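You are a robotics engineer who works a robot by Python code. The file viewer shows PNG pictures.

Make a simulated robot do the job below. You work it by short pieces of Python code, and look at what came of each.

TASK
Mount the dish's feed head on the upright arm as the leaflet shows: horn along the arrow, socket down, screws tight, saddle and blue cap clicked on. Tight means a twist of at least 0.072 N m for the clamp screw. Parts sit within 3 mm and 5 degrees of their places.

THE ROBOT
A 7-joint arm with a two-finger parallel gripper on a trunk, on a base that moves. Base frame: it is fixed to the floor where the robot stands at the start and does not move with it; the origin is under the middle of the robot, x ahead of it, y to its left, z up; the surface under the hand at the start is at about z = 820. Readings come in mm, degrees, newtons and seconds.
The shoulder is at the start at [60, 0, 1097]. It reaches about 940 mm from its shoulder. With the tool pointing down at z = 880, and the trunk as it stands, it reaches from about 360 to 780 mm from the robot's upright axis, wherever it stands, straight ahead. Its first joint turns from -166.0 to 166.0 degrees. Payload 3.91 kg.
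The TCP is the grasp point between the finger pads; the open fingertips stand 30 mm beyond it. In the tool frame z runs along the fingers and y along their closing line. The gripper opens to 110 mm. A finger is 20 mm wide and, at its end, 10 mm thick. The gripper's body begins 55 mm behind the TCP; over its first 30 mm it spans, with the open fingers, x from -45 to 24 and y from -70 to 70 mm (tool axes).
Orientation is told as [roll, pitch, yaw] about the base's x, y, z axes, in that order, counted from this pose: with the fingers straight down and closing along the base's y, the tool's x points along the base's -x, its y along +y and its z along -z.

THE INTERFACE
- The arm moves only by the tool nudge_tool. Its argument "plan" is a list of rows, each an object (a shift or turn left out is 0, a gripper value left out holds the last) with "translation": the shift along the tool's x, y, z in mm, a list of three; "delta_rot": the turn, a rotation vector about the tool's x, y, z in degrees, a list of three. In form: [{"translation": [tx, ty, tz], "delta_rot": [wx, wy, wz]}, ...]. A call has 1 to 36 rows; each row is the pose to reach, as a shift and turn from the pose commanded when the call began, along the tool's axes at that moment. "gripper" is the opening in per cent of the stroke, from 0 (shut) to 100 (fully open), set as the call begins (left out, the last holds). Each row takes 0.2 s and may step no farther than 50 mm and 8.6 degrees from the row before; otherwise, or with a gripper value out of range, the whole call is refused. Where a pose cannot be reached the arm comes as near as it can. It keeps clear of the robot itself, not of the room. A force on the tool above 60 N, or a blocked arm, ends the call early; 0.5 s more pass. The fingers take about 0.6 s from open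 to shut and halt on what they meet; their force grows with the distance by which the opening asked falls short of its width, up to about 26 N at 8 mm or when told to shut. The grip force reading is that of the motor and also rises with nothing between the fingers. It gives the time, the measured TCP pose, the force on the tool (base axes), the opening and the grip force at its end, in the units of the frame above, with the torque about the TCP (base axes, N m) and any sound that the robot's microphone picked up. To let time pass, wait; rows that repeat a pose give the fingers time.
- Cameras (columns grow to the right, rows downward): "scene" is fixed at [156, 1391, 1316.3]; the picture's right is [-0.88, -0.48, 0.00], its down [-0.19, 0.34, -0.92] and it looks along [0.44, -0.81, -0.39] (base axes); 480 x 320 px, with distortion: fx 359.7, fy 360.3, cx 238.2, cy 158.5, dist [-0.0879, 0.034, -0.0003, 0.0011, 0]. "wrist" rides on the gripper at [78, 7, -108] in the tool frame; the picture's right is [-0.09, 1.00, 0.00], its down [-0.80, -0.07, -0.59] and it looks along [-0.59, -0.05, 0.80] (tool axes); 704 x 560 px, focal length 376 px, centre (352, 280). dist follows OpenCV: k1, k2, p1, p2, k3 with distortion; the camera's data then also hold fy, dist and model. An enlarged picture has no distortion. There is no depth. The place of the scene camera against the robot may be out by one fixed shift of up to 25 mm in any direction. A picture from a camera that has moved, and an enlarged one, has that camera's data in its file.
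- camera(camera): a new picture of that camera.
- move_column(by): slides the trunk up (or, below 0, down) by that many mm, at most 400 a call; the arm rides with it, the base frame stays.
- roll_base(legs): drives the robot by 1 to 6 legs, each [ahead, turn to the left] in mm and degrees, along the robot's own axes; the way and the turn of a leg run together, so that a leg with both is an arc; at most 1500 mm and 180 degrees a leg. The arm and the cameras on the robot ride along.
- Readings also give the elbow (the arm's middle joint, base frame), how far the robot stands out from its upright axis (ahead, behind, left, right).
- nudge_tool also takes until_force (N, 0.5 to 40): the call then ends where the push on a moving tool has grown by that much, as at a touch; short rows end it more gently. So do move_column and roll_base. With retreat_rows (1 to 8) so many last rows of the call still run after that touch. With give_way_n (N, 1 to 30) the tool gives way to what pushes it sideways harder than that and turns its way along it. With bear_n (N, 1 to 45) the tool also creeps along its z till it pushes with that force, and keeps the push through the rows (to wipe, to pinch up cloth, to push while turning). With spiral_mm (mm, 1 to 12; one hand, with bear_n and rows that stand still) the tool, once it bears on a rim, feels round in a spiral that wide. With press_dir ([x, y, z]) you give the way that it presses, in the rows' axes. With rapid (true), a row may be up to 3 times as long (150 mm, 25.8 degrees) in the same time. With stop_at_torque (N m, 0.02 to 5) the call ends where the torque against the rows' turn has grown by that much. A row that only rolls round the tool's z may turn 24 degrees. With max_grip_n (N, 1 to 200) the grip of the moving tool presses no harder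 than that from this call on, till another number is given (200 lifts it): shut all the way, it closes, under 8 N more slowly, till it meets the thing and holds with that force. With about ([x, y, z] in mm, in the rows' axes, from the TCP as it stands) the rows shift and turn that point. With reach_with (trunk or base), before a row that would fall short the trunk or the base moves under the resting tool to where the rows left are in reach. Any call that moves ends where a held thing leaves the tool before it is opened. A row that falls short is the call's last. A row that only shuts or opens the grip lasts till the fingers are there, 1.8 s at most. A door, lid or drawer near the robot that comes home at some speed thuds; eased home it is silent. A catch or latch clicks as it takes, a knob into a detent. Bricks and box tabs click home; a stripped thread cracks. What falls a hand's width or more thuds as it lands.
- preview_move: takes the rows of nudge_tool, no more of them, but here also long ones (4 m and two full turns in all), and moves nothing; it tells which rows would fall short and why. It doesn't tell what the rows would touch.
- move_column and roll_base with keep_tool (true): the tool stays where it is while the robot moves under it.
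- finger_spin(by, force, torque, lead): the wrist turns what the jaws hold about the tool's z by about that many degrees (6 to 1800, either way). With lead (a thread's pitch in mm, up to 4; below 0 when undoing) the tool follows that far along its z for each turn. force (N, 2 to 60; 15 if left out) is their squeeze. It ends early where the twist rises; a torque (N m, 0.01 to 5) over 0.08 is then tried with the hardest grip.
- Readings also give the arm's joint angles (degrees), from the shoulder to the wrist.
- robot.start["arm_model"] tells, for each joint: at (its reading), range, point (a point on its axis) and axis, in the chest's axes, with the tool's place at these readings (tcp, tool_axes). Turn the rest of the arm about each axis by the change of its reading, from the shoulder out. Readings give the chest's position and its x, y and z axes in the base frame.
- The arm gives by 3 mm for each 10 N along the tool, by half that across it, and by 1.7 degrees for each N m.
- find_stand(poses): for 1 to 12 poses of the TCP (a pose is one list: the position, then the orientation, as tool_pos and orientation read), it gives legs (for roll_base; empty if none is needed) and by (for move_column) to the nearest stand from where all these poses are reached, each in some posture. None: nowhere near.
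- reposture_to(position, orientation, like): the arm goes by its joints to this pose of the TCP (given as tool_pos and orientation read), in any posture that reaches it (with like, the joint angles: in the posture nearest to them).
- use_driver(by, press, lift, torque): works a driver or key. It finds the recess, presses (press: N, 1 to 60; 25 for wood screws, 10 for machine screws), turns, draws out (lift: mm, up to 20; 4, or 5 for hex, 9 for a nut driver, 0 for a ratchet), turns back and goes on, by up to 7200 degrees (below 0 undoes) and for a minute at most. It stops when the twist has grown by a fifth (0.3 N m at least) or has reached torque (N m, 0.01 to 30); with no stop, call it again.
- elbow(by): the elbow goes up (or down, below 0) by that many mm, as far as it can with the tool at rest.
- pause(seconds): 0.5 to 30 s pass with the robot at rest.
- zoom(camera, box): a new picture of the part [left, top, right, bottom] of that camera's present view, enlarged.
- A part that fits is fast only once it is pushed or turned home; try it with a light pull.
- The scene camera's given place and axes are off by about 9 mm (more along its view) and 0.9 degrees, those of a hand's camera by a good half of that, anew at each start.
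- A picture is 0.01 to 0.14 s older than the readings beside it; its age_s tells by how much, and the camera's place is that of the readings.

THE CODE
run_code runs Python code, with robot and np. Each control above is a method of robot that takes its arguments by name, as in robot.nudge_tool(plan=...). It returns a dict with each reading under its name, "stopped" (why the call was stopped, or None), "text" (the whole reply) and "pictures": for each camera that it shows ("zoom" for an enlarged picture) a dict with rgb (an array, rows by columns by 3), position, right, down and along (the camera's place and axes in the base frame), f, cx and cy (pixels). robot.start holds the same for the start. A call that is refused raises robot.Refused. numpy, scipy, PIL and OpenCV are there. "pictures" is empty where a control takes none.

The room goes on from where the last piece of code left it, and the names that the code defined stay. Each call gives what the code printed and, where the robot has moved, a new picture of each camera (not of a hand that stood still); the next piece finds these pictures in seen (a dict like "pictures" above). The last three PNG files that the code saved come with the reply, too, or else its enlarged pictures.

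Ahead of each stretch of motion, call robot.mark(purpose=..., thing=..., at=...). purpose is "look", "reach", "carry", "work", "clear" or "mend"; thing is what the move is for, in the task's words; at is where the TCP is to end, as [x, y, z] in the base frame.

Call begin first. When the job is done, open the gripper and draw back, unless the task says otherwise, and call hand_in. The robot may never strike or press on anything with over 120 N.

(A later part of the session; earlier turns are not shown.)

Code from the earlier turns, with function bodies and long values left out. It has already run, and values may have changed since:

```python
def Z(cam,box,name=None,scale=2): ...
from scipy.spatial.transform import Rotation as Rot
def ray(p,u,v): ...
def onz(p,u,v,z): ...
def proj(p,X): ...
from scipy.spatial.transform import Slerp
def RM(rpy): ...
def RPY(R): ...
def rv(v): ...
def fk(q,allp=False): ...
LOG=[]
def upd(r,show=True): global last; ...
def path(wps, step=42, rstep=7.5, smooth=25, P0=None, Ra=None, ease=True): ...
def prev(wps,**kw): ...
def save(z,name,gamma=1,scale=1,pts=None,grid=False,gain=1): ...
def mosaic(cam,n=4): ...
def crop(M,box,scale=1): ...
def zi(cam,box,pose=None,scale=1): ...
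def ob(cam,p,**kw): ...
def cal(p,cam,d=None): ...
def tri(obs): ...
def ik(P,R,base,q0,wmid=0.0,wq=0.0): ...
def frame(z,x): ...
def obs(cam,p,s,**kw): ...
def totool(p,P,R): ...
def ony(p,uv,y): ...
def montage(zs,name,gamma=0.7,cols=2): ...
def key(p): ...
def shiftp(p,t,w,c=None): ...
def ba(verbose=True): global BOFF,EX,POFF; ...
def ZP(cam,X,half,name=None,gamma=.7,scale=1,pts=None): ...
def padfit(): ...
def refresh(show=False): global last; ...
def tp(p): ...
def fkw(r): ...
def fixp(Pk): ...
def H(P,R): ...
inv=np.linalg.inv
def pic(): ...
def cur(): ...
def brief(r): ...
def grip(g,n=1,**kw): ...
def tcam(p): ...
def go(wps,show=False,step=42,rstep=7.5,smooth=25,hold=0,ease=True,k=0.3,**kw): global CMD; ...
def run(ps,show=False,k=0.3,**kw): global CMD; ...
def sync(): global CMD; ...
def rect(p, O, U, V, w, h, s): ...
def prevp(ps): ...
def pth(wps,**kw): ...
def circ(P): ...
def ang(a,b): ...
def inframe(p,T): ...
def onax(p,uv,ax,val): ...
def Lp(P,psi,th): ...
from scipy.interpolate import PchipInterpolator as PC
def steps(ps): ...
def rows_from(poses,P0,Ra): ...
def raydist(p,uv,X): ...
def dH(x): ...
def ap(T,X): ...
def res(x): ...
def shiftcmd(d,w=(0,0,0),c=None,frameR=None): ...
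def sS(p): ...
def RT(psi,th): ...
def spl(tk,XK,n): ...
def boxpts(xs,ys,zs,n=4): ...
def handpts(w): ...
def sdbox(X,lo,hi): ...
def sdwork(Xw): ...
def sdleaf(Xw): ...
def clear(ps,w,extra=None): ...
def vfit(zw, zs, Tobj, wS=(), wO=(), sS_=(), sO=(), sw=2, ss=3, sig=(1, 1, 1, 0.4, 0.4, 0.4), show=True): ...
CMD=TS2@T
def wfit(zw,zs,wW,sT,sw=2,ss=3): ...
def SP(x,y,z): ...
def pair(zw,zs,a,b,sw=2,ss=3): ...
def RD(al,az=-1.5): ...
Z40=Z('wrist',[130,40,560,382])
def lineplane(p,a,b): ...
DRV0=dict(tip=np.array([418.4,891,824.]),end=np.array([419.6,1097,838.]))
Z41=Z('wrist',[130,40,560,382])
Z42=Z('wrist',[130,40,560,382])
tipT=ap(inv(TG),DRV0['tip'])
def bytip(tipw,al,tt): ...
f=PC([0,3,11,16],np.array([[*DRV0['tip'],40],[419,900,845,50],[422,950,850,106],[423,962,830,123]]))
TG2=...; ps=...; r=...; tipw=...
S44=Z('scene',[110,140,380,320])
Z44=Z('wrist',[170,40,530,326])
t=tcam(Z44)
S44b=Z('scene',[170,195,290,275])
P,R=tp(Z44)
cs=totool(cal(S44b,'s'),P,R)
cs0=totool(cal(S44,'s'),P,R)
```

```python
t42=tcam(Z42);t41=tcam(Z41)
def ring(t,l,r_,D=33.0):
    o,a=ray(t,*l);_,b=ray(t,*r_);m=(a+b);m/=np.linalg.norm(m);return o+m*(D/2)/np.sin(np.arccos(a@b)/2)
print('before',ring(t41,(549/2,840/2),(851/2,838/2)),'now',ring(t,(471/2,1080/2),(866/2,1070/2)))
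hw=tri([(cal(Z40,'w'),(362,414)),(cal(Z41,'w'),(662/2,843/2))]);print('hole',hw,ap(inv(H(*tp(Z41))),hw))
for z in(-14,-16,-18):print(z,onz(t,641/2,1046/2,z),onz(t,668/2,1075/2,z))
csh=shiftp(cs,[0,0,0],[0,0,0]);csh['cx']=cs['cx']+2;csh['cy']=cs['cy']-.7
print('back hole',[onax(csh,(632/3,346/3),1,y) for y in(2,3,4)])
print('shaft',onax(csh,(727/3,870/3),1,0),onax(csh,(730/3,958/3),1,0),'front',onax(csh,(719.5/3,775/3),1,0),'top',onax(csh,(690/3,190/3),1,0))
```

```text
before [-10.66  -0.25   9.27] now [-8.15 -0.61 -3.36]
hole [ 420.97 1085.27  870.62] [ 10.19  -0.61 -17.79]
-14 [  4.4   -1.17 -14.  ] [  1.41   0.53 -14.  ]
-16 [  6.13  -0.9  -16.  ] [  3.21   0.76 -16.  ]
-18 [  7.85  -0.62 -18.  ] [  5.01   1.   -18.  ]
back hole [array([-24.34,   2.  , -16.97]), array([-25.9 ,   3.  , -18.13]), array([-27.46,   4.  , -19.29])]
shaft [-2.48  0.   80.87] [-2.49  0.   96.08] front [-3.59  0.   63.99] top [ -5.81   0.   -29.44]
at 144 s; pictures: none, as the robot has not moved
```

```python
from scipy.optimize import minimize_scalar
def sim(poses,tipw,phi,sr=(152,196),ends=False):
    ss=np.linspace(*sr,89)
    for (p0,Ra),(p1,Rb) in zip(poses[:-1],poses[1:]):
        sl=Slerp([0,1],Rot.from_matrix([Ra,Rb]));N=12
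        for i in range(N):
            pa,pb=p0+(p1-p0)*i/N,p0+(p1-p0)*(i+1)/N;A,B=sl(i/N).as_matrix(),sl((i+1)/N).as_matrix()
            def pts(ph,p,R): return (tipw+ss[:,None]*np.array([0,np.cos(ph),np.sin(ph)])-p)@R
            a=pts(phi,pa,A);m=np.where((abs(a[:,0])<=10)&(a[:,2]<=30))[0]
            if len(m)==0:return None
            if ends:m=m[[0,len(m)//2,-1]]
            phi=minimize_scalar(lambda ph:np.linalg.norm((pts(ph,pb,B)-a)[m][:,[0,2]],axis=1).sum(),bounds=(phi-.05,phi+.05),method='bounded',options=dict(xatol=1e-7)).x
    p,R=poses[-1];return phi,[((tipw+s_*np.array([0,np.cos(phi),np.sin(phi)])-p)@R)[[0,2]] for s_ in(0,152,190,206)]
ring0=ap(TG2,[-10.7,0,9.3]);v=ring0-tipw;ph0=np.arctan2(v[2],v[1])
for e in(False,True):print(sim([(TG2[:3,3],TG2[:3,:3])]+ps,tipw,ph0,ends=e))
T0=CMD.copy();tw_=ap(T0,[2.5,0,175]);v=ap(T0,[-7.6,0,-17.5])-tw_;ph1=np.arctan2(v[2],v[1])
def rock(th,dz,yend):
    f=PC([0,4,7,12],np.array([[0,0,90],[3,-.2*dz,90-.85*th],[4,-.75*dz,90-th],[yend,-dz,90]]));out=[]
    for y,z,al in f(np.arange(1,13)):
        R=RD(al,-.35);out.append((ap(T0,[0,0,-5])+[0,y,z]-R@[0,0,-5],R))
    return out
for th in(16,20,24):
    for e in(False,True):print(th,sim([(T0[:3,3],T0[:3,:3])]+rock(th,16,-2.5),tw_,ph1,ends=e))
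```

```text
(np.float64(1.5269481546720889), [array([ -0., 176.]), array([-6.66, 24.15]), array([ -8.33, -13.82]), array([ -9.03, -29.8 ])])
(np.float64(1.5254629161371998), [array([ -0., 176.]), array([-6.89, 24.16]), array([ -8.61, -13.8 ]), array([ -9.34, -29.79])])
16 (np.float64(1.5488686872022834), [array([ -0.14, 159.  ]), array([-3.47,  7.04]), array([ -4.31, -30.95]), array([ -4.66, -46.95])])
16 (np.float64(1.547165750887083), [array([ -0.14, 159.  ]), array([-3.73,  7.04]), array([ -4.63, -30.95]), array([ -5.01, -46.94])])
20 (np.float64(1.5530437862383641), [array([ -0.14, 159.  ]), array([-2.84,  7.03]), array([ -3.51, -30.97]), array([ -3.8 , -46.97])])
20 (np.float64(1.5505802735656204), [array([ -0.14, 159.  ]), array([-3.21,  7.03]), array([ -3.98, -30.96]), array([ -4.3 , -46.96])])
24 (np.float64(1.5566174266756592), [array([ -0.14, 159.  ]), array([-2.29,  7.02]), array([ -2.83, -30.98]), array([ -3.06, -46.98])])
24 (np.float64(1.5534609742098613), [array([ -0.14, 159.  ]), array([-2.77,  7.02]), array([ -3.43, -30.97]), array([ -3.71, -46.97])])
at 144 s; pictures: none, as the robot has not moved
```

```python
def rock(th,dz,yend,ym=0):
    f=PC([0,5,7,12],np.array([[0,0,90],[ym,-.15*dz,90-th],[ym,-.85*dz,90-th],[yend,-dz,90]]));out=[]
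    for y,z,al in f(np.arange(1,13)):
        R=RD(al,-.35);out.append((ap(T0,[0,0,-5])+[0,y,z]-R@[0,0,-5],R))
    return out
for th,dz in((22,14),(28,14),(28,17),(33,14)):
    for e in(False,True):print(th,dz,sim([(T0[:3,3],T0[:3,:3])]+rock(th,dz,-2.5),tw_,ph1,ends=e),steps(rock(th,dz,-2.5)))
    print(' mid',sim([(T0[:3,3],T0[:3,:3])]+rock(th,dz,-2.5)[:5],tw_,ph1))
```

```text
22 14 (np.float64(1.555038766970266), [array([ -0.14, 161.  ]), array([-2.53,  9.02]), array([ -3.13, -28.97]), array([ -3.39, -44.97])]) (np.float64(4.899999999999977), np.float64(7.160021991024738))
22 14 (np.float64(1.5522012515182406), [array([ -0.14, 161.  ]), array([-2.97,  9.03]), array([ -3.67, -28.97]), array([ -3.97, -44.96])]) (np.float64(4.899999999999977), np.float64(7.160021991024738))
 mid (np.float64(1.5240808239333572), [array([-64.45, 160.83]), array([-14.16,  17.39]), array([ -1.58, -18.46]), array([  3.71, -33.56])])
28 14 (np.float64(1.559500338109734), [array([ -0.14, 161.  ]), array([-1.86,  9.01]), array([ -2.29, -28.99]), array([ -2.47, -44.98])]) (np.float64(4.899999999999977), np.float64(9.100563966158855))
28 14 (np.float64(1.556182742005366), [array([ -0.14, 161.  ]), array([-2.36,  9.02]), array([ -2.92, -28.98]), array([ -3.15, -44.98])]) (np.float64(4.899999999999977), np.float64(9.100563966158855))
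 mid (np.float64(1.522589863045371), [array([-81.44, 153.19]), array([-16.63,  15.7 ]), array([ -0.42, -18.68]), array([  6.4 , -33.15])])
28 17 (np.float64(1.5660816432296505), [array([ -0.14, 158.  ]), array([-0.86,  6.  ]), array([ -1.04, -32.  ]), array([ -1.11, -48.  ])]) (np.float64(5.9500000000000455), np.float64(9.100563966158855))
28 17 (np.float64(1.5621807547180515), [array([ -0.14, 158.  ]), array([-1.45,  6.01]), array([ -1.78, -31.99]), array([ -1.91, -47.99])]) (np.float64(5.9500000000000455), np.float64(9.100563966158855))
 mid (np.float64(1.5223464733476688), [array([-81.22, 152.79]), array([-16.45,  15.28]), array([ -0.25, -19.09]), array([  6.56, -33.57])])
33 14 (np.float64(1.5629532410080287), [array([ -0.14, 161.  ]), array([-1.33,  9.01]), array([ -1.63, -28.99]), array([ -1.76, -44.99])]) (np.float64(4.899999999999977), np.float64(10.717690412728583))
33 14 (np.float64(1.5591129019921182), [array([ -0.14, 161.  ]), array([-1.92,  9.01]), array([ -2.36, -28.99]), array([ -2.55, -44.98])]) (np.float64(4.899999999999977), np.float64(10.717690412728583))
 mid (np.float64(1.5208562131532704), [array([-94.91, 145.49]), array([-18.59,  14.04]), array([  0.49, -18.83]), array([  8.52, -32.66])])
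at 144 s; pictures: none, as the robot has not moved
```

```python
import inspect
zw=robot.camera(camera='wrist')['pictures']['wrist'];save(zw,'w.png',gamma=.8,scale=1.5)
zs=ZP('scene',[423,960,910],110,'s.png',scale=2)
```

```text
at 144 s; pictures: w.png, s.png
```

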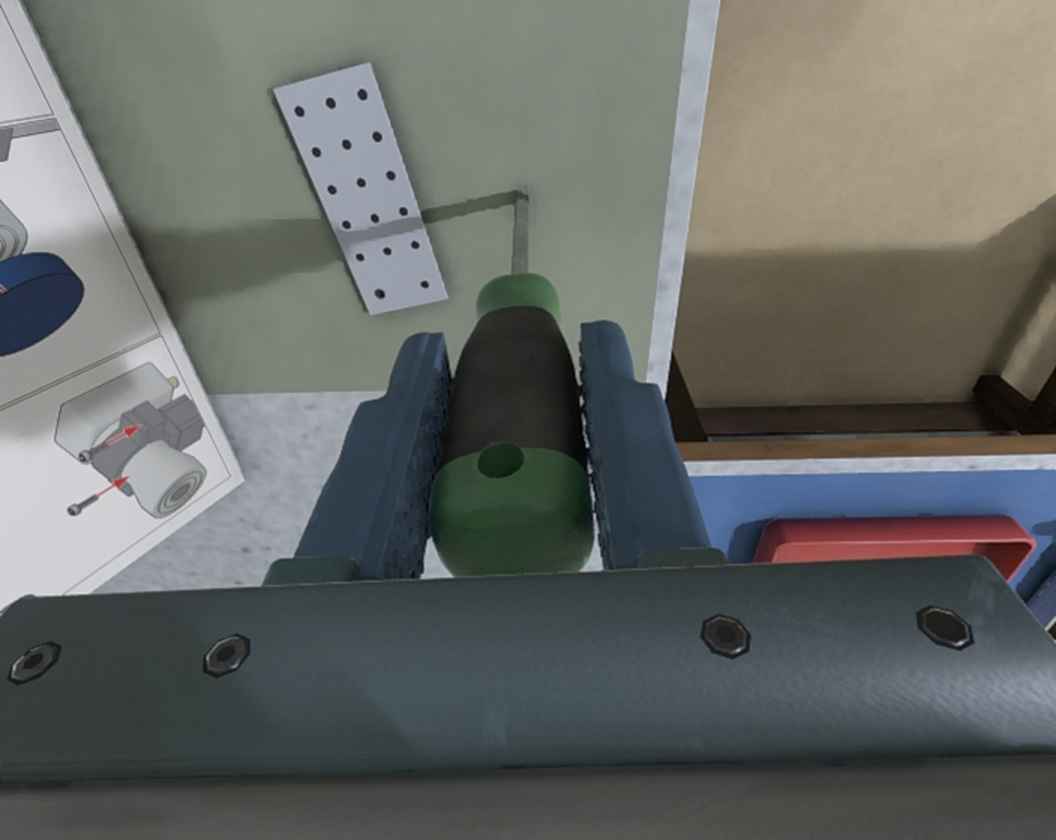

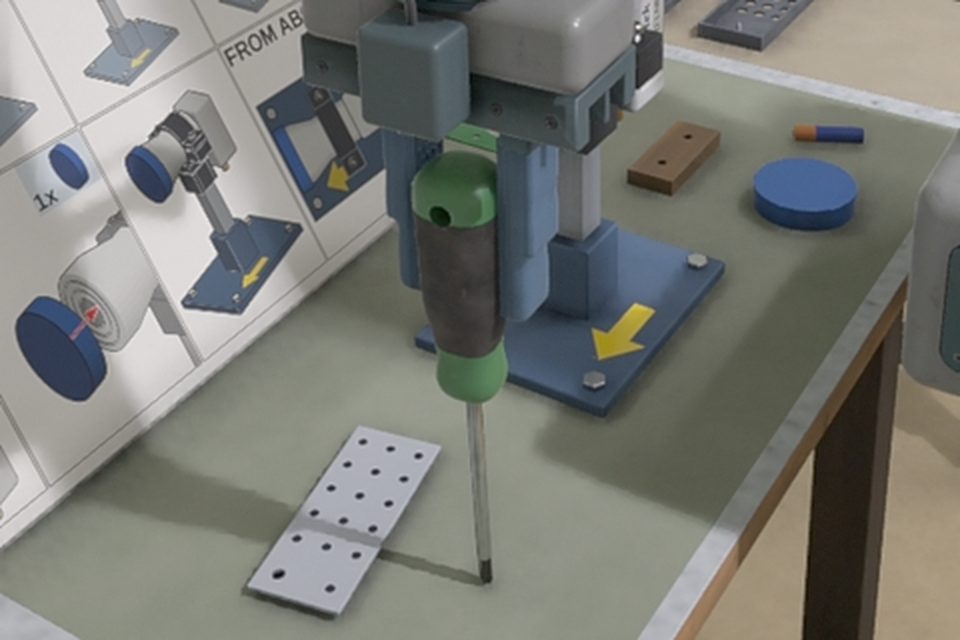

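```python
def rock2(th,dz,yend,n=15):
    f=PC([0,5,7,12],np.array([[0,0,90],[0,-.15*dz,90-th],[0,-.85*dz,90-th],[yend,-dz,90]]));out=[]
    for y,z,al in f(np.linspace(0,12,n+1)[1:]):
        R=RD(al,-.35);out.append((ap(T0,[0,0,-5])+[0,y,z]-R@[0,0,-5],R))
    return out
ps=rock2(28,16,-2.5);print(steps(ps));print(sim([(T0[:3,3],T0[:3,:3])]+ps,tw_,ph1));clear(ps,33);prevp(ps)
```

```text
(np.float64(6.023876923076841), np.float64(7.384621219803098))
(np.float64(1.5637836804223433), [array([ -0.14, 159.  ]), array([-1.21,  7.01]), array([ -1.47, -30.99]), array([ -1.58, -46.99])])
clearance work/leaflet/table [ 83.43 199.62 127.07] [14 14 12]
15 every row is in reach
at 144 s; pictures: scene, wrist
```

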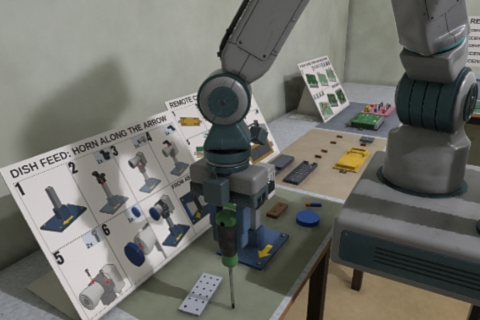

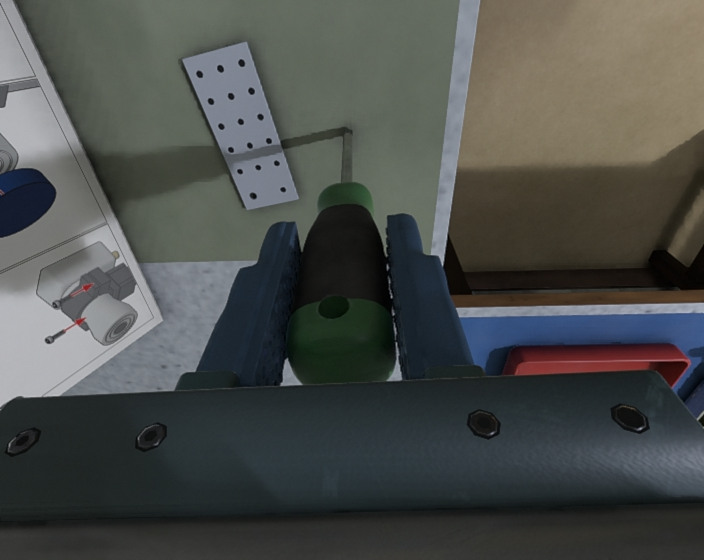

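```python
robot.mark(purpose='work',thing='screwdriver: seat its handle in the middle of the pads',at=[float(v) for v in ps[-1][0]])
r=run(ps)
zw=Z('wrist',[230,80,470,271]);save(zw,'w.png',gamma=.8,scale=1.5)
zs=ZP('scene',[423,960,910],110,'s.png',scale=2)
```

```text
t 147.6 pos [424.29 959.45 976.53] ori [-0.08 -0.02 89.39] F [1.0, -0.3, -0.7] T [-0.06, 0.04, 0.0] w 32.1 g 2.6 stop None {}
  q [-72.0, 29.7, -24.9, 127.3, 26.5, 27.8, -65.1] elbow [255.2, 864.5, 1480.2] chest z 1162.9
at 148 s; pictures: scene, wrist, w.png, s.png
```

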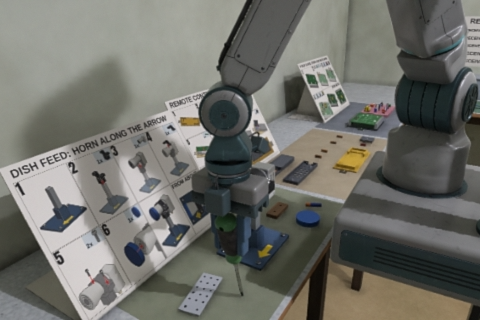

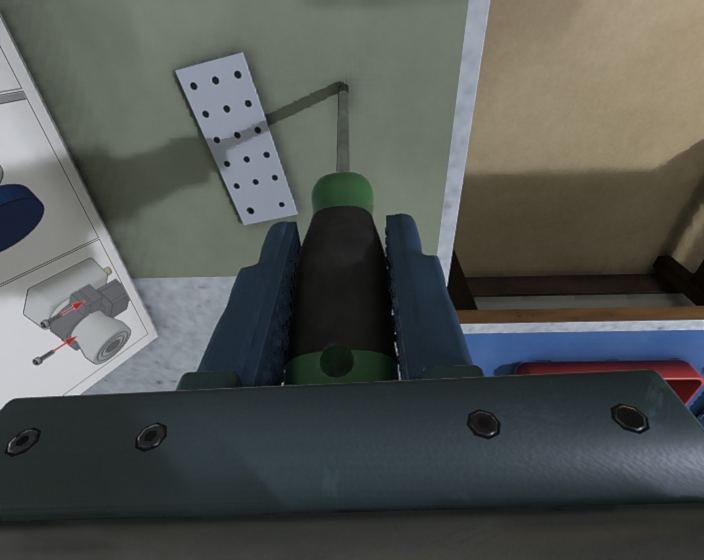

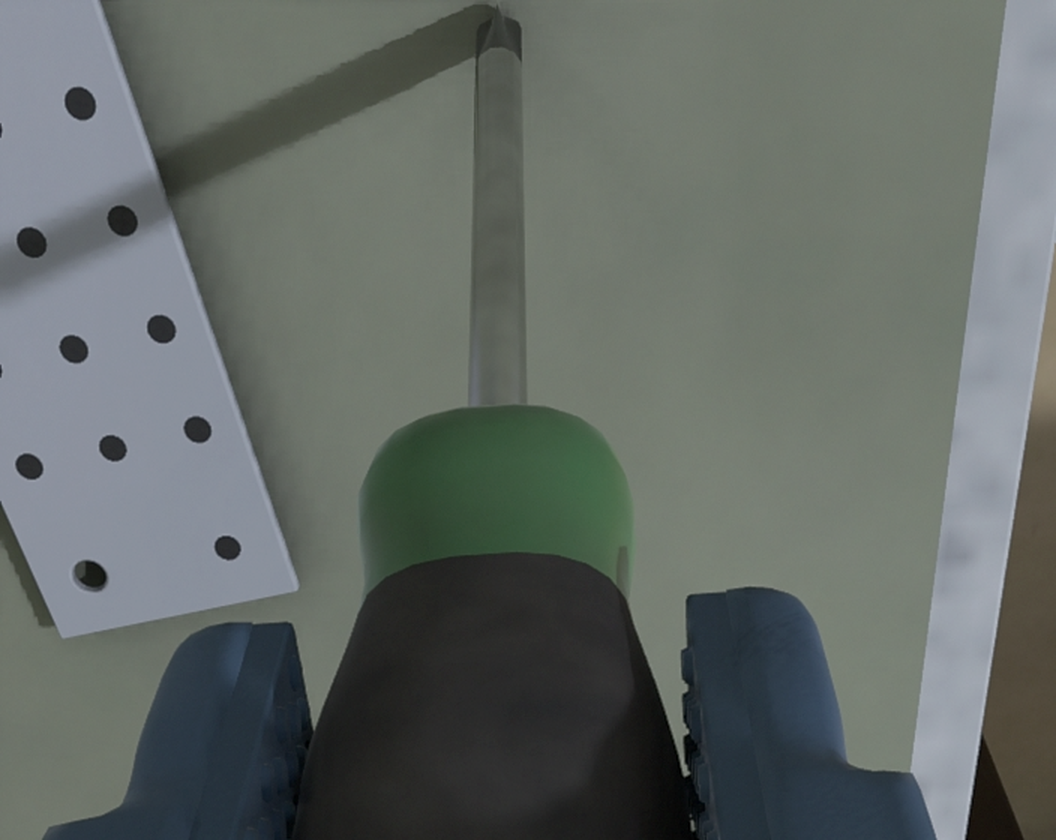

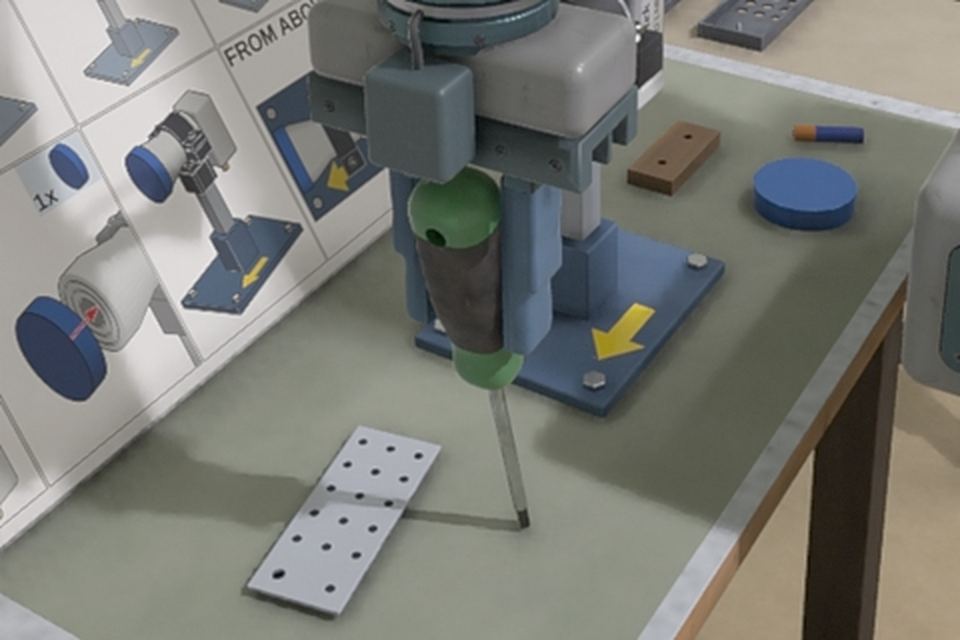

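```python
zw=Z('wrist',[290,60,400,147]);save(zw,'w.png',gamma=.8,scale=1.5)
zs=ZP('scene',[423,950,915],90,'s.png',scale=3)
print(np.round(tp(zw)[0],2))
```

```text
[424.29 959.45 976.53]
at 148 s; pictures: w.png, s.png
```

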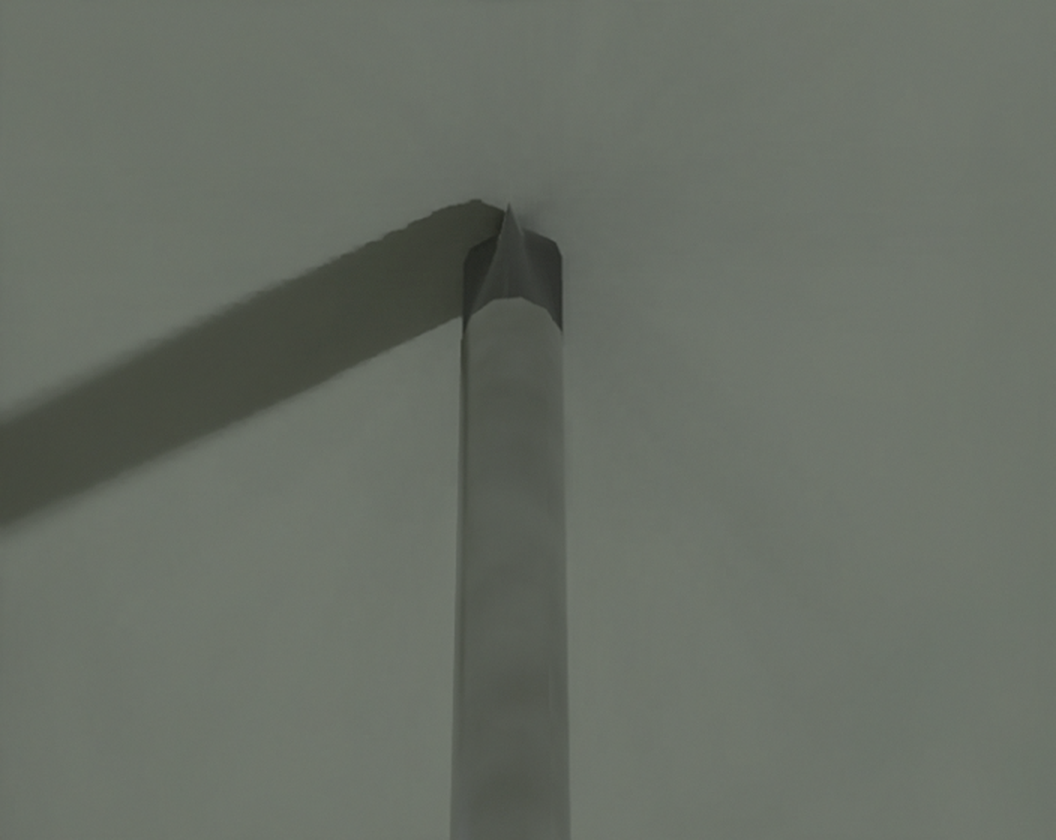

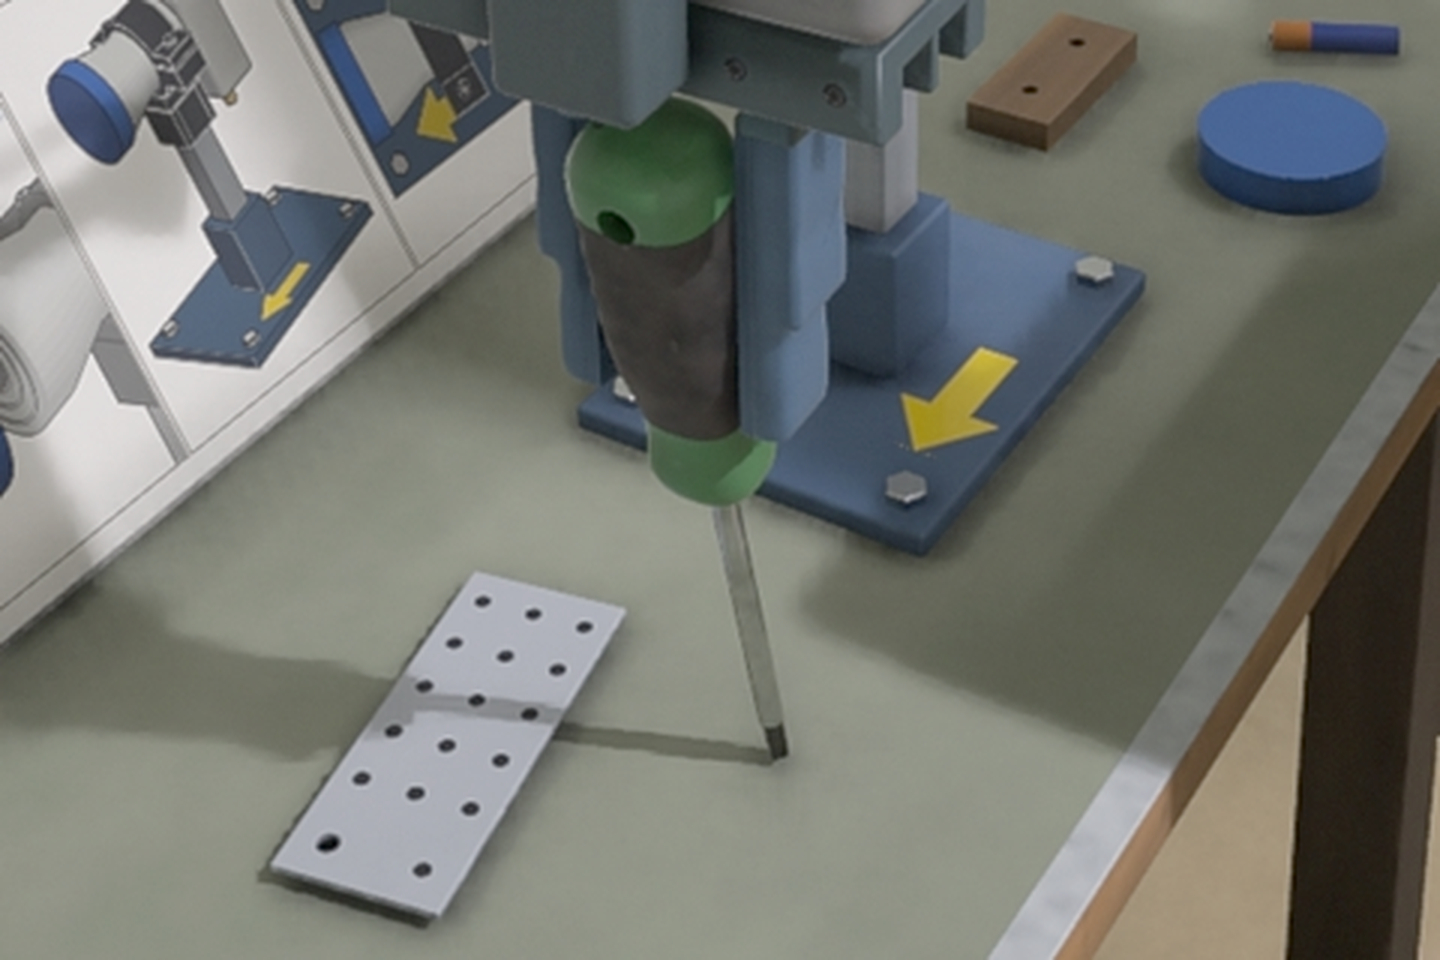

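```python
P,R=tp(zw);cw=tcam(zw);cs=totool(cal(zs,'s'),P,R)
X=tri([(cw,np.array([511,235])/1.5),(cs,np.array([779,758])/3)]);print('tip tool',X,raydist(cw,np.array([511,235])/1.5,X),'world',P+R@X)
for uv in [(779,758),(771,724),(728,505),(712,458),(650,175)]:
    Y=onax(cs,*(np.array(uv)/3),1,X[1]) if len(inspect.signature(onax).parameters)==5 else onax(cs,np.array(uv)/3,1,X[1])
    print(uv,Y,np.linalg.norm(Y-X))
```

```text
tip tool [ 34.09   0.23 155.47] [-0.19  0.09 -0.03] world [423.91 925.41 821.05]
(779, 758) [ 34.51   0.23 155.86] 0.5770198144505934
(771, 724) [ 31.01   0.23 142.8 ] 13.033040515187826
(728, 505) [13.92  0.23 68.12] 89.64466594158885
(712, 458) [ 7.68  0.23 51.38] 107.38611966512876
(650, 175) [-13.     0.23 -30.67] 191.99877587881065
at 148 s; pictures: none, as the robot has not moved
```

```python
for l in LOG[-12:]:
    print(l['text'][:330].replace('\n',' '));print()
zw=Z('wrist',[250,200,450,400]);save(zw,'w.png',gamma=.55,scale=1.6)
zs=ZP('scene',[423,960,985],40,'s.png',scale=3,gamma=.6)
```

```text
t: 122.3 tool_pos: [438.3, 776.8, 1032.8] orientation: [-0.1, -0.1, -2.8] force: [-0.6, -0.2, -0.2] ft_torque: [-0.02, -0.03, -0.02] width: 8.2 grip_force: 17.2 joint angles: [-79.1, 17.6, -59.8, 143.1, 30.0, 31.4, -4.7] elbow: [226.9, 784.9, 1518.8] joints allow a turn about the tool's z of: [220.0, -190.0] trunk travel left (d

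t: 124.2 tool_pos: [436.5, 777.0, 1023.0] orientation: [-0.1, -0.1, -2.8] force: [-0.3, -0.3, 0.0] ft_torque: [-0.02, -0.01, -0.01] width: 8.2 grip_force: 17.2 joint angles: [-76.5, 18.6, -57.2, 143.7, 32.4, 30.0, -7.1] elbow: [234.6, 794.2, 1514.4] joints allow a turn about the tool's z of: [220.0, -270.0] trunk travel left (do

t: 125.8 tool_pos: [437.0, 776.1, 1018.5] orientation: [-0.1, -0.1, -2.8] force: [0.3, 0.2, 0.1] ft_torque: [-0.03, -0.01, -0.05] width: 8.2 grip_force: 17.2 joint angles: [-74.9, 19.4, -55.6, 143.8, 33.9, 29.3, -8.5] elbow: [238.0, 795.9, 1514.5] joints allow a turn about the tool's z of: [220.0, -270.0] trunk travel left (down

t: 126.4 tool_pos: [437.0, 776.3, 1018.4] orientation: [-0.1, -0.1, -2.8] force: [0.2, 0.0, -0.4] mean force: [0.07, -0.26, -0.24] ft_torque: [0.02, 0.01, -0.03] width: 18.4 grip_force: 0.1 joint angles: [-74.9, 19.5, -55.5, 143.7, 34.0, 29.3, -8.5] elbow: [239.3, 795.0, 1515.5] joints allow a turn about the tool's z of: [220.0,

t: 127.5 tool_pos: [430.8, 791.4, 1079.1] orientation: [0.2, -0.2, 1.4] force: [0.7, -0.5, -0.9] ft_torque: [0.01, -0.01, -0.01] width: 18.4 grip_force: 0.0 joint angles: [-99.6, 7.6, -75.2, 140.8, 12.0, 37.6, 11.6] elbow: [193.7, 729.0, 1539.9] joints allow a turn about the tool's z of: [220.0, -190.0] trunk travel left (down, 

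t: 131.3 tool_pos: [423.6, 1091.4, 909.0] orientation: [0.3, 50.1, 89.0] force: [-0.1, 0.6, 0.5] ft_torque: [0.0, 0.03, -0.02] width: 56.9 grip_force: 0.0 joint angles: [-84.3, 73.5, -31.8, 66.5, 8.0, 90.8, -33.4] elbow: [232.6, 1031.7, 1241.1] joints allow a turn about the tool's z of: [230.0, -170.0] trunk travel left (down, u

t: 134.1 tool_pos: [419.4, 1079.1, 851.3] orientation: [-0.5, 49.8, 89.1] force: [-0.2, 0.4, 0.4] ft_torque: [0.01, -0.03, -0.01] width: 56.9 grip_force: 0.1 joint angles: [-83.7, 78.1, -29.8, 66.9, 8.5, 85.2, -31.6] elbow: [236.7, 1036.6, 1211.5] joints allow a turn about the tool's z of: [230.0, -170.0] trunk travel left (down

t: 135.4 tool_pos: [419.9, 1079.4, 851.6] orientation: [-0.4, 49.9, 89.1] force: [-0.8, 1.0, 0.9] mean force: [0.04, 0.09, 0.3] ft_torque: [-0.01, -0.01, -0.04] width: 33.2 grip_force: 12.4 joint angles: [-83.7, 78.2, -29.8, 66.7, 8.4, 85.3, -31.6] elbow: [239.6, 1038.0, 1208.0] joints allow a turn about the tool's z of: [230.0,

t: 139.2 tool_pos: [424.5, 959.3, 1019.8] orientation: [0.0, -32.9, 89.7] force: [0.5, -0.7, -0.8] mean force: [-0.07, -0.43, -0.77] ft_torque: [0.01, 0.01, -0.02] width: 33.1 grip_force: 13.4 joint angles: [-32.1, 19.8, 5.7, 140.7, 91.8, 24.4, -142.0] elbow: [306.1, 749.8, 1507.7] joints allow a turn about the tool's z of: [310

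t: 141.1 tool_pos: [424.5, 958.1, 1008.5] orientation: [0.0, -32.9, 89.7] force: [-0.9, 0.2, 2.1] ft_torque: [0.02, 0.04, -0.01] width: 33.1 grip_force: 12.9 joint angles: [-32.1, 21.4, 5.6, 141.2, 96.2, 24.5, -147.1] elbow: [317.7, 752.5, 1501.6] joints allow a turn about the tool's z of: [360.0, -20.0] trunk travel left (down,

t: 144.2 tool_pos: [423.2, 961.4, 994.9] orientation: [0.2, -0.3, 89.3] force: [-0.1, 0.1, 2.8] ft_torque: [0.02, 0.02, 0.0] width: 32.6 grip_force: 1.4 joint angles: [-74.2, 27.8, -27.3, 126.9, 25.5, 30.4, -64.1] elbow: [245.4, 855.7, 1483.9] joints allow a turn about the tool's z of: [270.0, -190.0] trunk travel left (down, up

t: 147.6 tool_pos: [423.5, 960.1, 977.8] orientation: [0.0, 0.0, 89.4] force: [1.0, -0.3, -0.7] ft_torque: [-0.06, 0.04, 0.0] width: 32.1 grip_force: 2.6 joint angles: [-72.0, 29.7, -24.9, 127.3, 26.5, 27.8, -65.1] elbow: [255.2, 864.5, 1480.2] joints allow a turn about the tool's z of: [280.0, -190.0] trunk travel left (down, u
at 148 s; pictures: w.png, s.png
```

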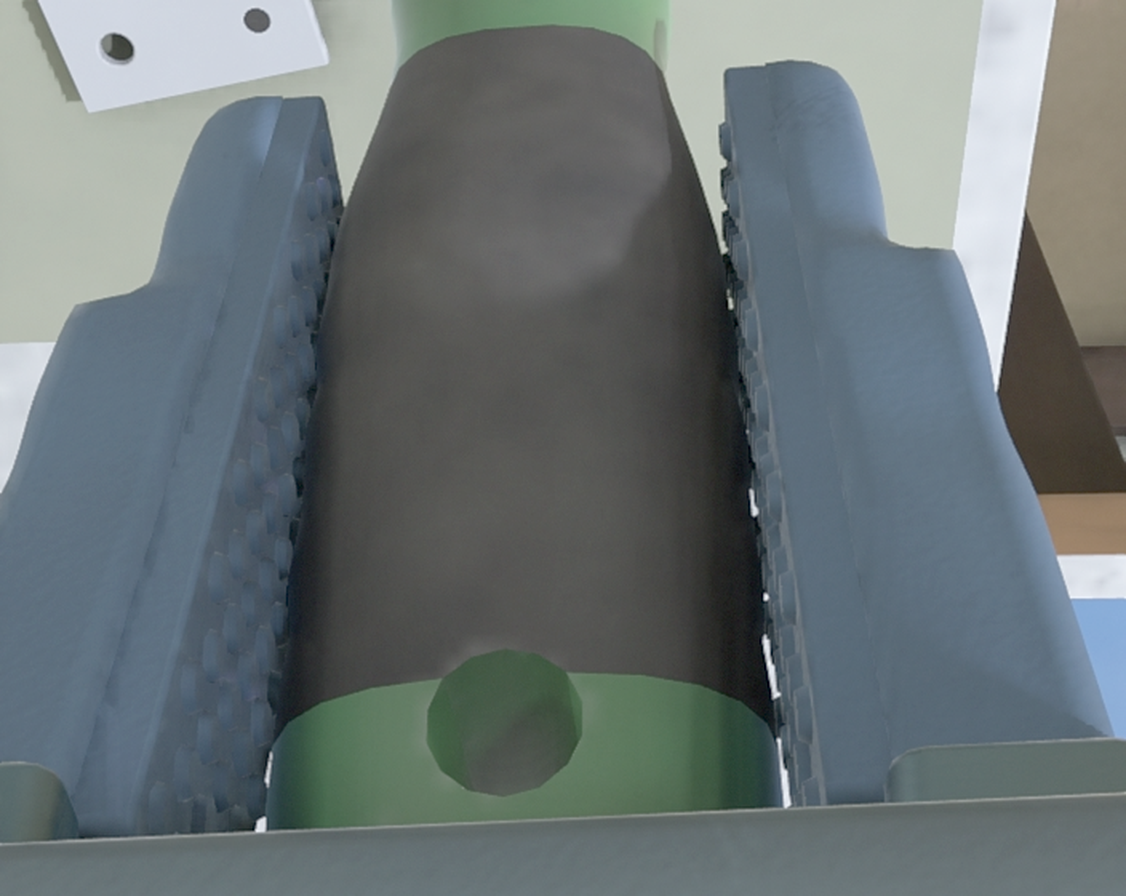

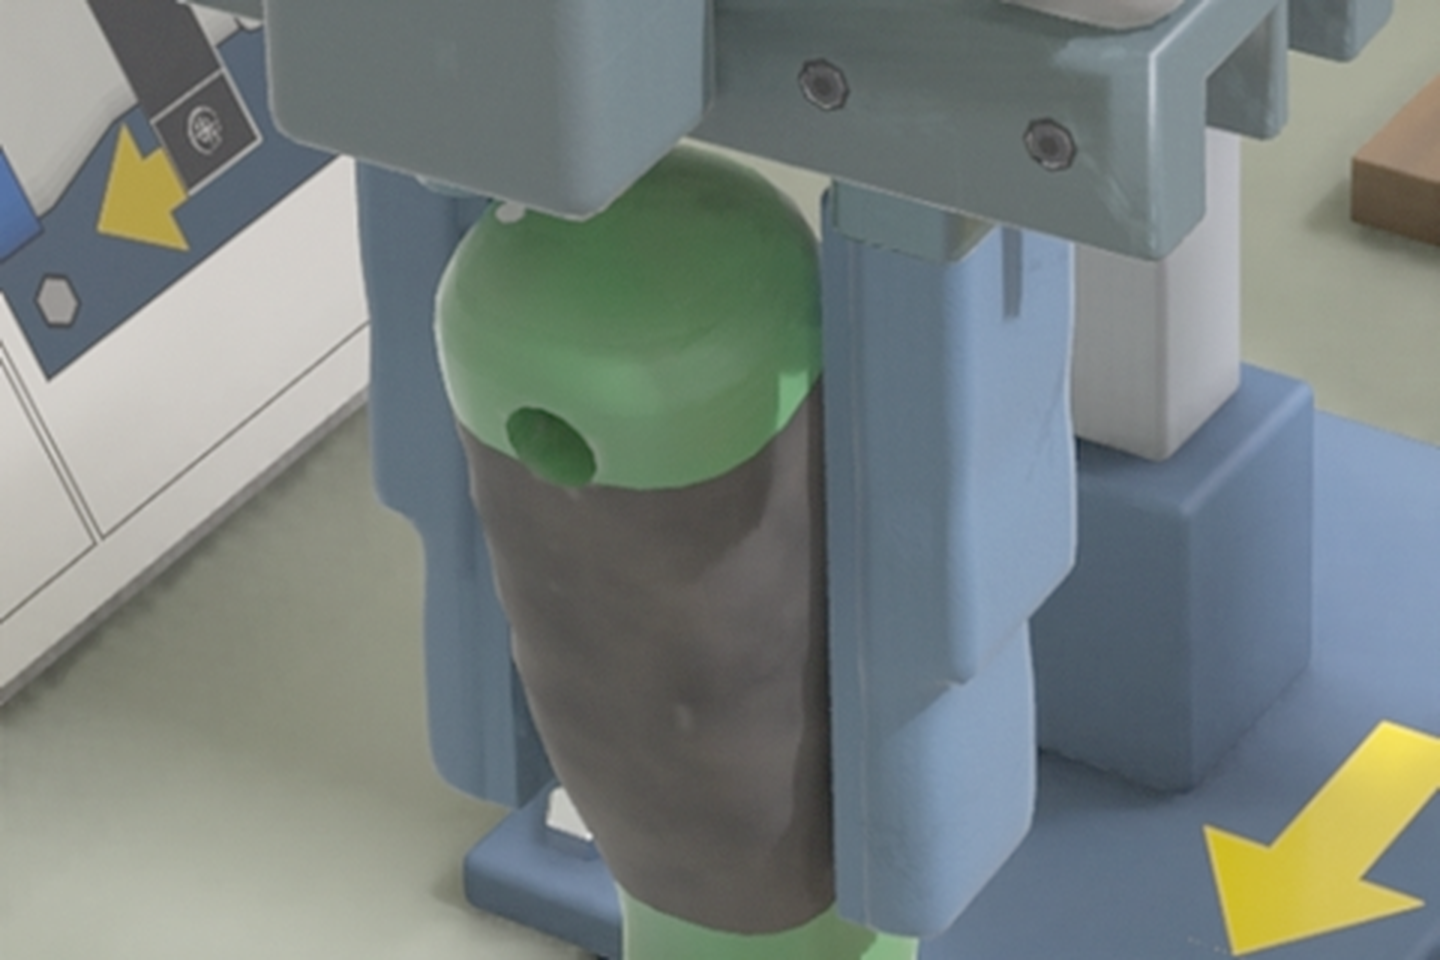

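```python
sync();T1=CMD.copy()
tipT=np.array([34.1,0.2,155.5]);ph=np.radians(90-14.2)
tw2=ap(T1,tipT);print(tw2)
sp_=170.;pvT=tipT+sp_*np.array([-np.cos(ph),0,-np.sin(ph)]);print(pvT)
def ph1rows(th,n=12,dz=2.5):
    out=[]
    for i in range(1,n+1):
        t=np.clip((i-1.5)/(n-1.5),0,1);t=t*t*(3-2*t)*.5+.5*t
        a=ph+(np.pi/2-ph)*t;R=RD(90-th*t,-.35)
        pv=tw2+np.array([0,0,-1.0])*min(1,i/1.)+(sp_-dz*t)*np.array([0,np.cos(a),np.sin(a)])
        out.append((pv-R@pvT,R))
    return out
for th in (9,11,13):
    ps=ph1rows(th);print(th,steps(ps),sim([(T1[:3,3],T1[:3,:3])]+ps,tw2-[0,0,1],ph))
```

```text
[423.94 925.4  821.02]
[-7.6   0.2  -9.31]
9 (np.float64(5.148998804778315), np.float64(1.0680272108843436)) (np.float64(1.5586485298052843), [array([-33.81, 156.13]), array([-11.85,   5.73]), array([ -6.36, -31.88]), array([ -4.05, -47.71])])
11 (np.float64(5.185655129247024), np.float64(1.3053665910808643)) (np.float64(1.5561158145636522), [array([-39.56, 155.12]), array([-12.75,   5.5 ]), array([ -6.05, -31.9 ]), array([ -3.23, -47.65])])
13 (np.float64(5.221466641110546), np.float64(1.542705971277396)) (np.float64(1.553448210111333), [array([-45.28, 153.9 ]), array([-13.66,   5.23]), array([ -5.76, -31.94]), array([ -2.43, -47.59])])
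at 148 s; pictures: none, as the robot has not moved
```

```python
ps=ph1rows(12,n=13);clear(ps,33)
robot.mark(purpose='mend',thing='screwdriver: straighten it in the grip after its tip slid',at=[float(v) for v in ps[-1][0]])
r=run(ps,bear_n=2.2);print(r['text'][-400:])
zw=Z('wrist',[230,100,470,291]);save(zw,'w.png',gamma=.8,scale=1.5)
zs=ZP('scene',[423,950,915],90,'s.png',scale=3)
```

```text
clearance work/leaflet/table [ 60.11 197.2  125.52] [12 12  0]
t 150.5 pos [423.88 915.69 973.66] ori [-0.16 12.   89.6 ] F [-0.3, -0.1, -0.7] T [0.02, 0.02, 0.01] w 32.1 g 2.6 stop None {}
  q [-78.6, 32.7, -32.9, 127.7, 16.1, 33.9, -57.1] elbow [238.9, 884.9, 1466.0] chest z 1162.9

joint angles: [-78.6, 32.7, -32.9, 127.7, 16.1, 33.9, -57.1]
elbow: [238.9, 884.9, 1466.0]
joints allow a turn about the tool's z of: [280.0, -190.0]
trunk travel left (down, up): [-608.0, 2.0]
robot x, y, heading: [107.8, 664.5, -2.4]
stands out: [368.0, 257.0, 363.0, 258.0]
chest position: [104.7, 666.3, 1162.9]
chest axes: [[0.9994, -0.0343, 0.0], [0.0343, 0.9994, -0.0003], [0.0, 0.0003, 1.0]]
at 151 s; pictures: scene, wrist, w.png, s.png
```

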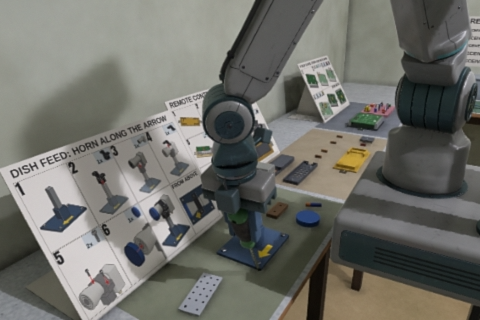

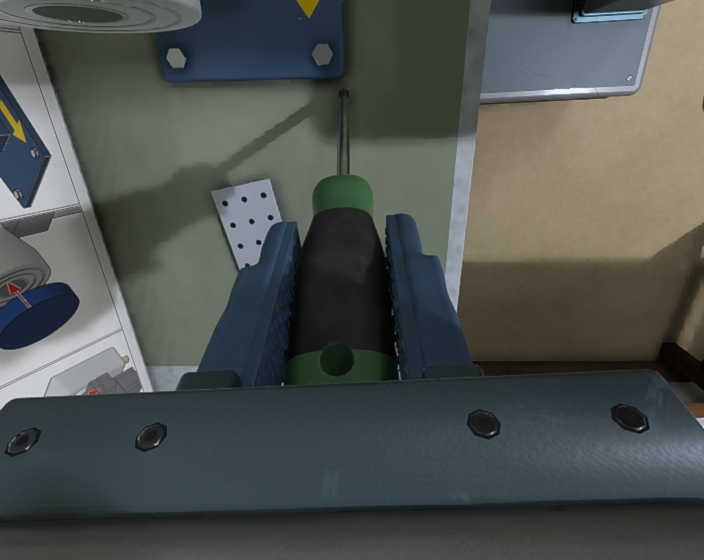

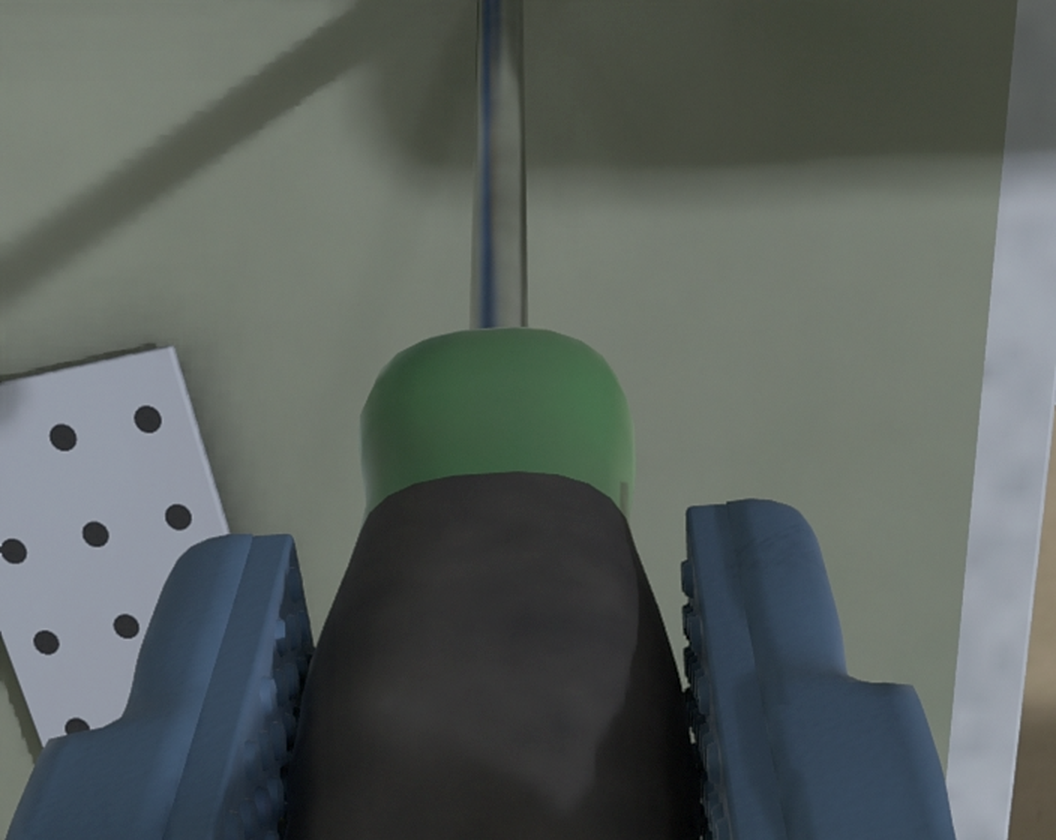

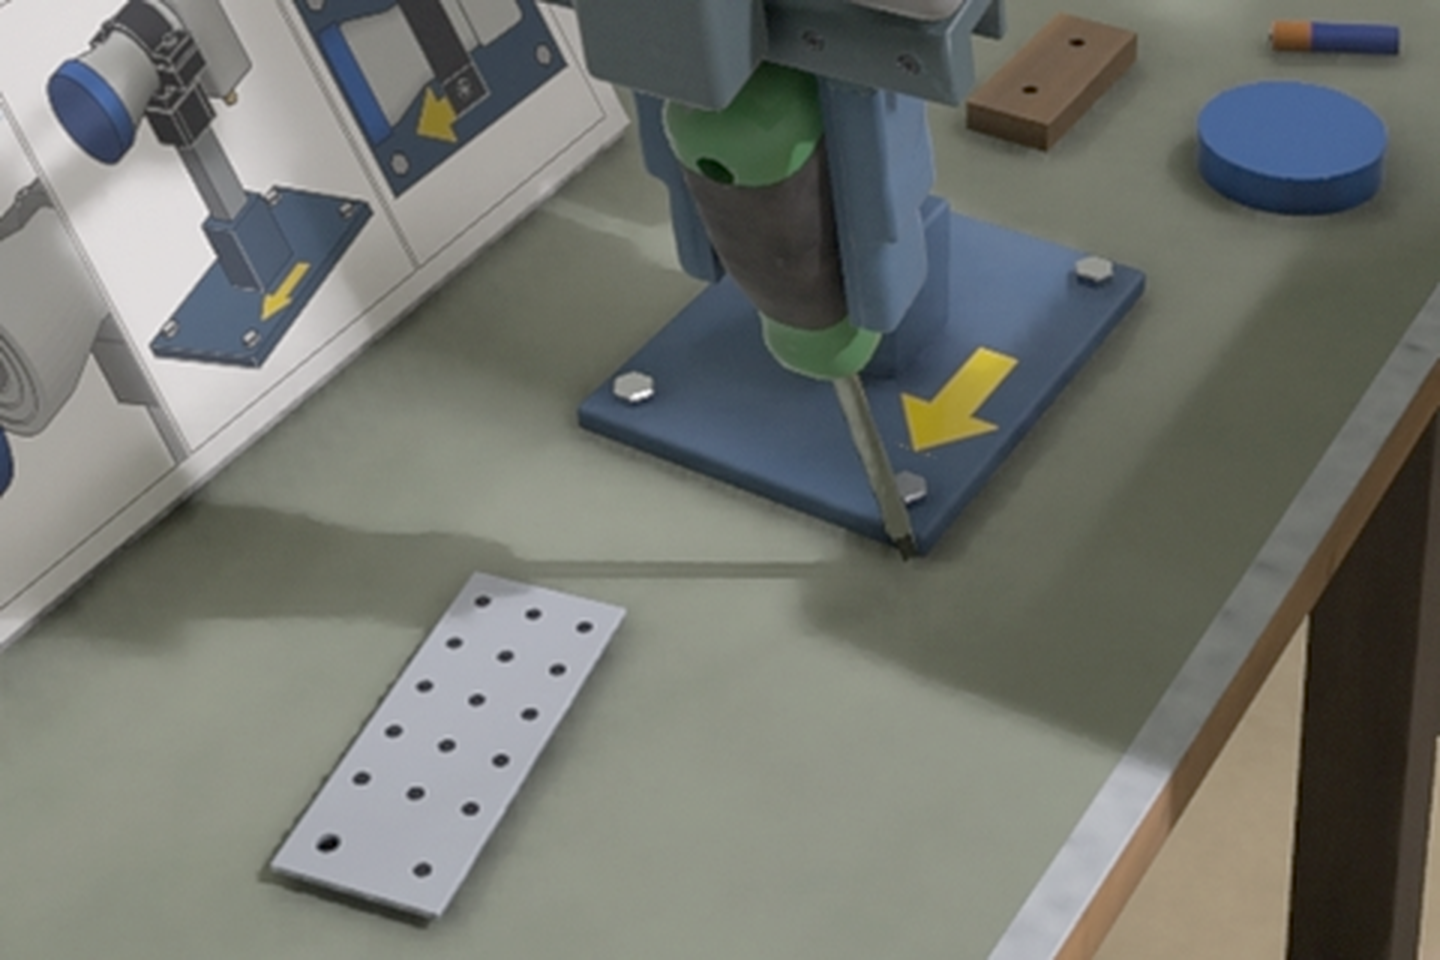

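```python
zw=Z('wrist',[240,30,390,149]);save(zw,'w.png',gamma=.6,scale=1.5)
zs=ZP('scene',[445,845,828],36,'s.png',scale=3,gamma=.6)
```

```text
at 151 s; pictures: w.png, s.png
```

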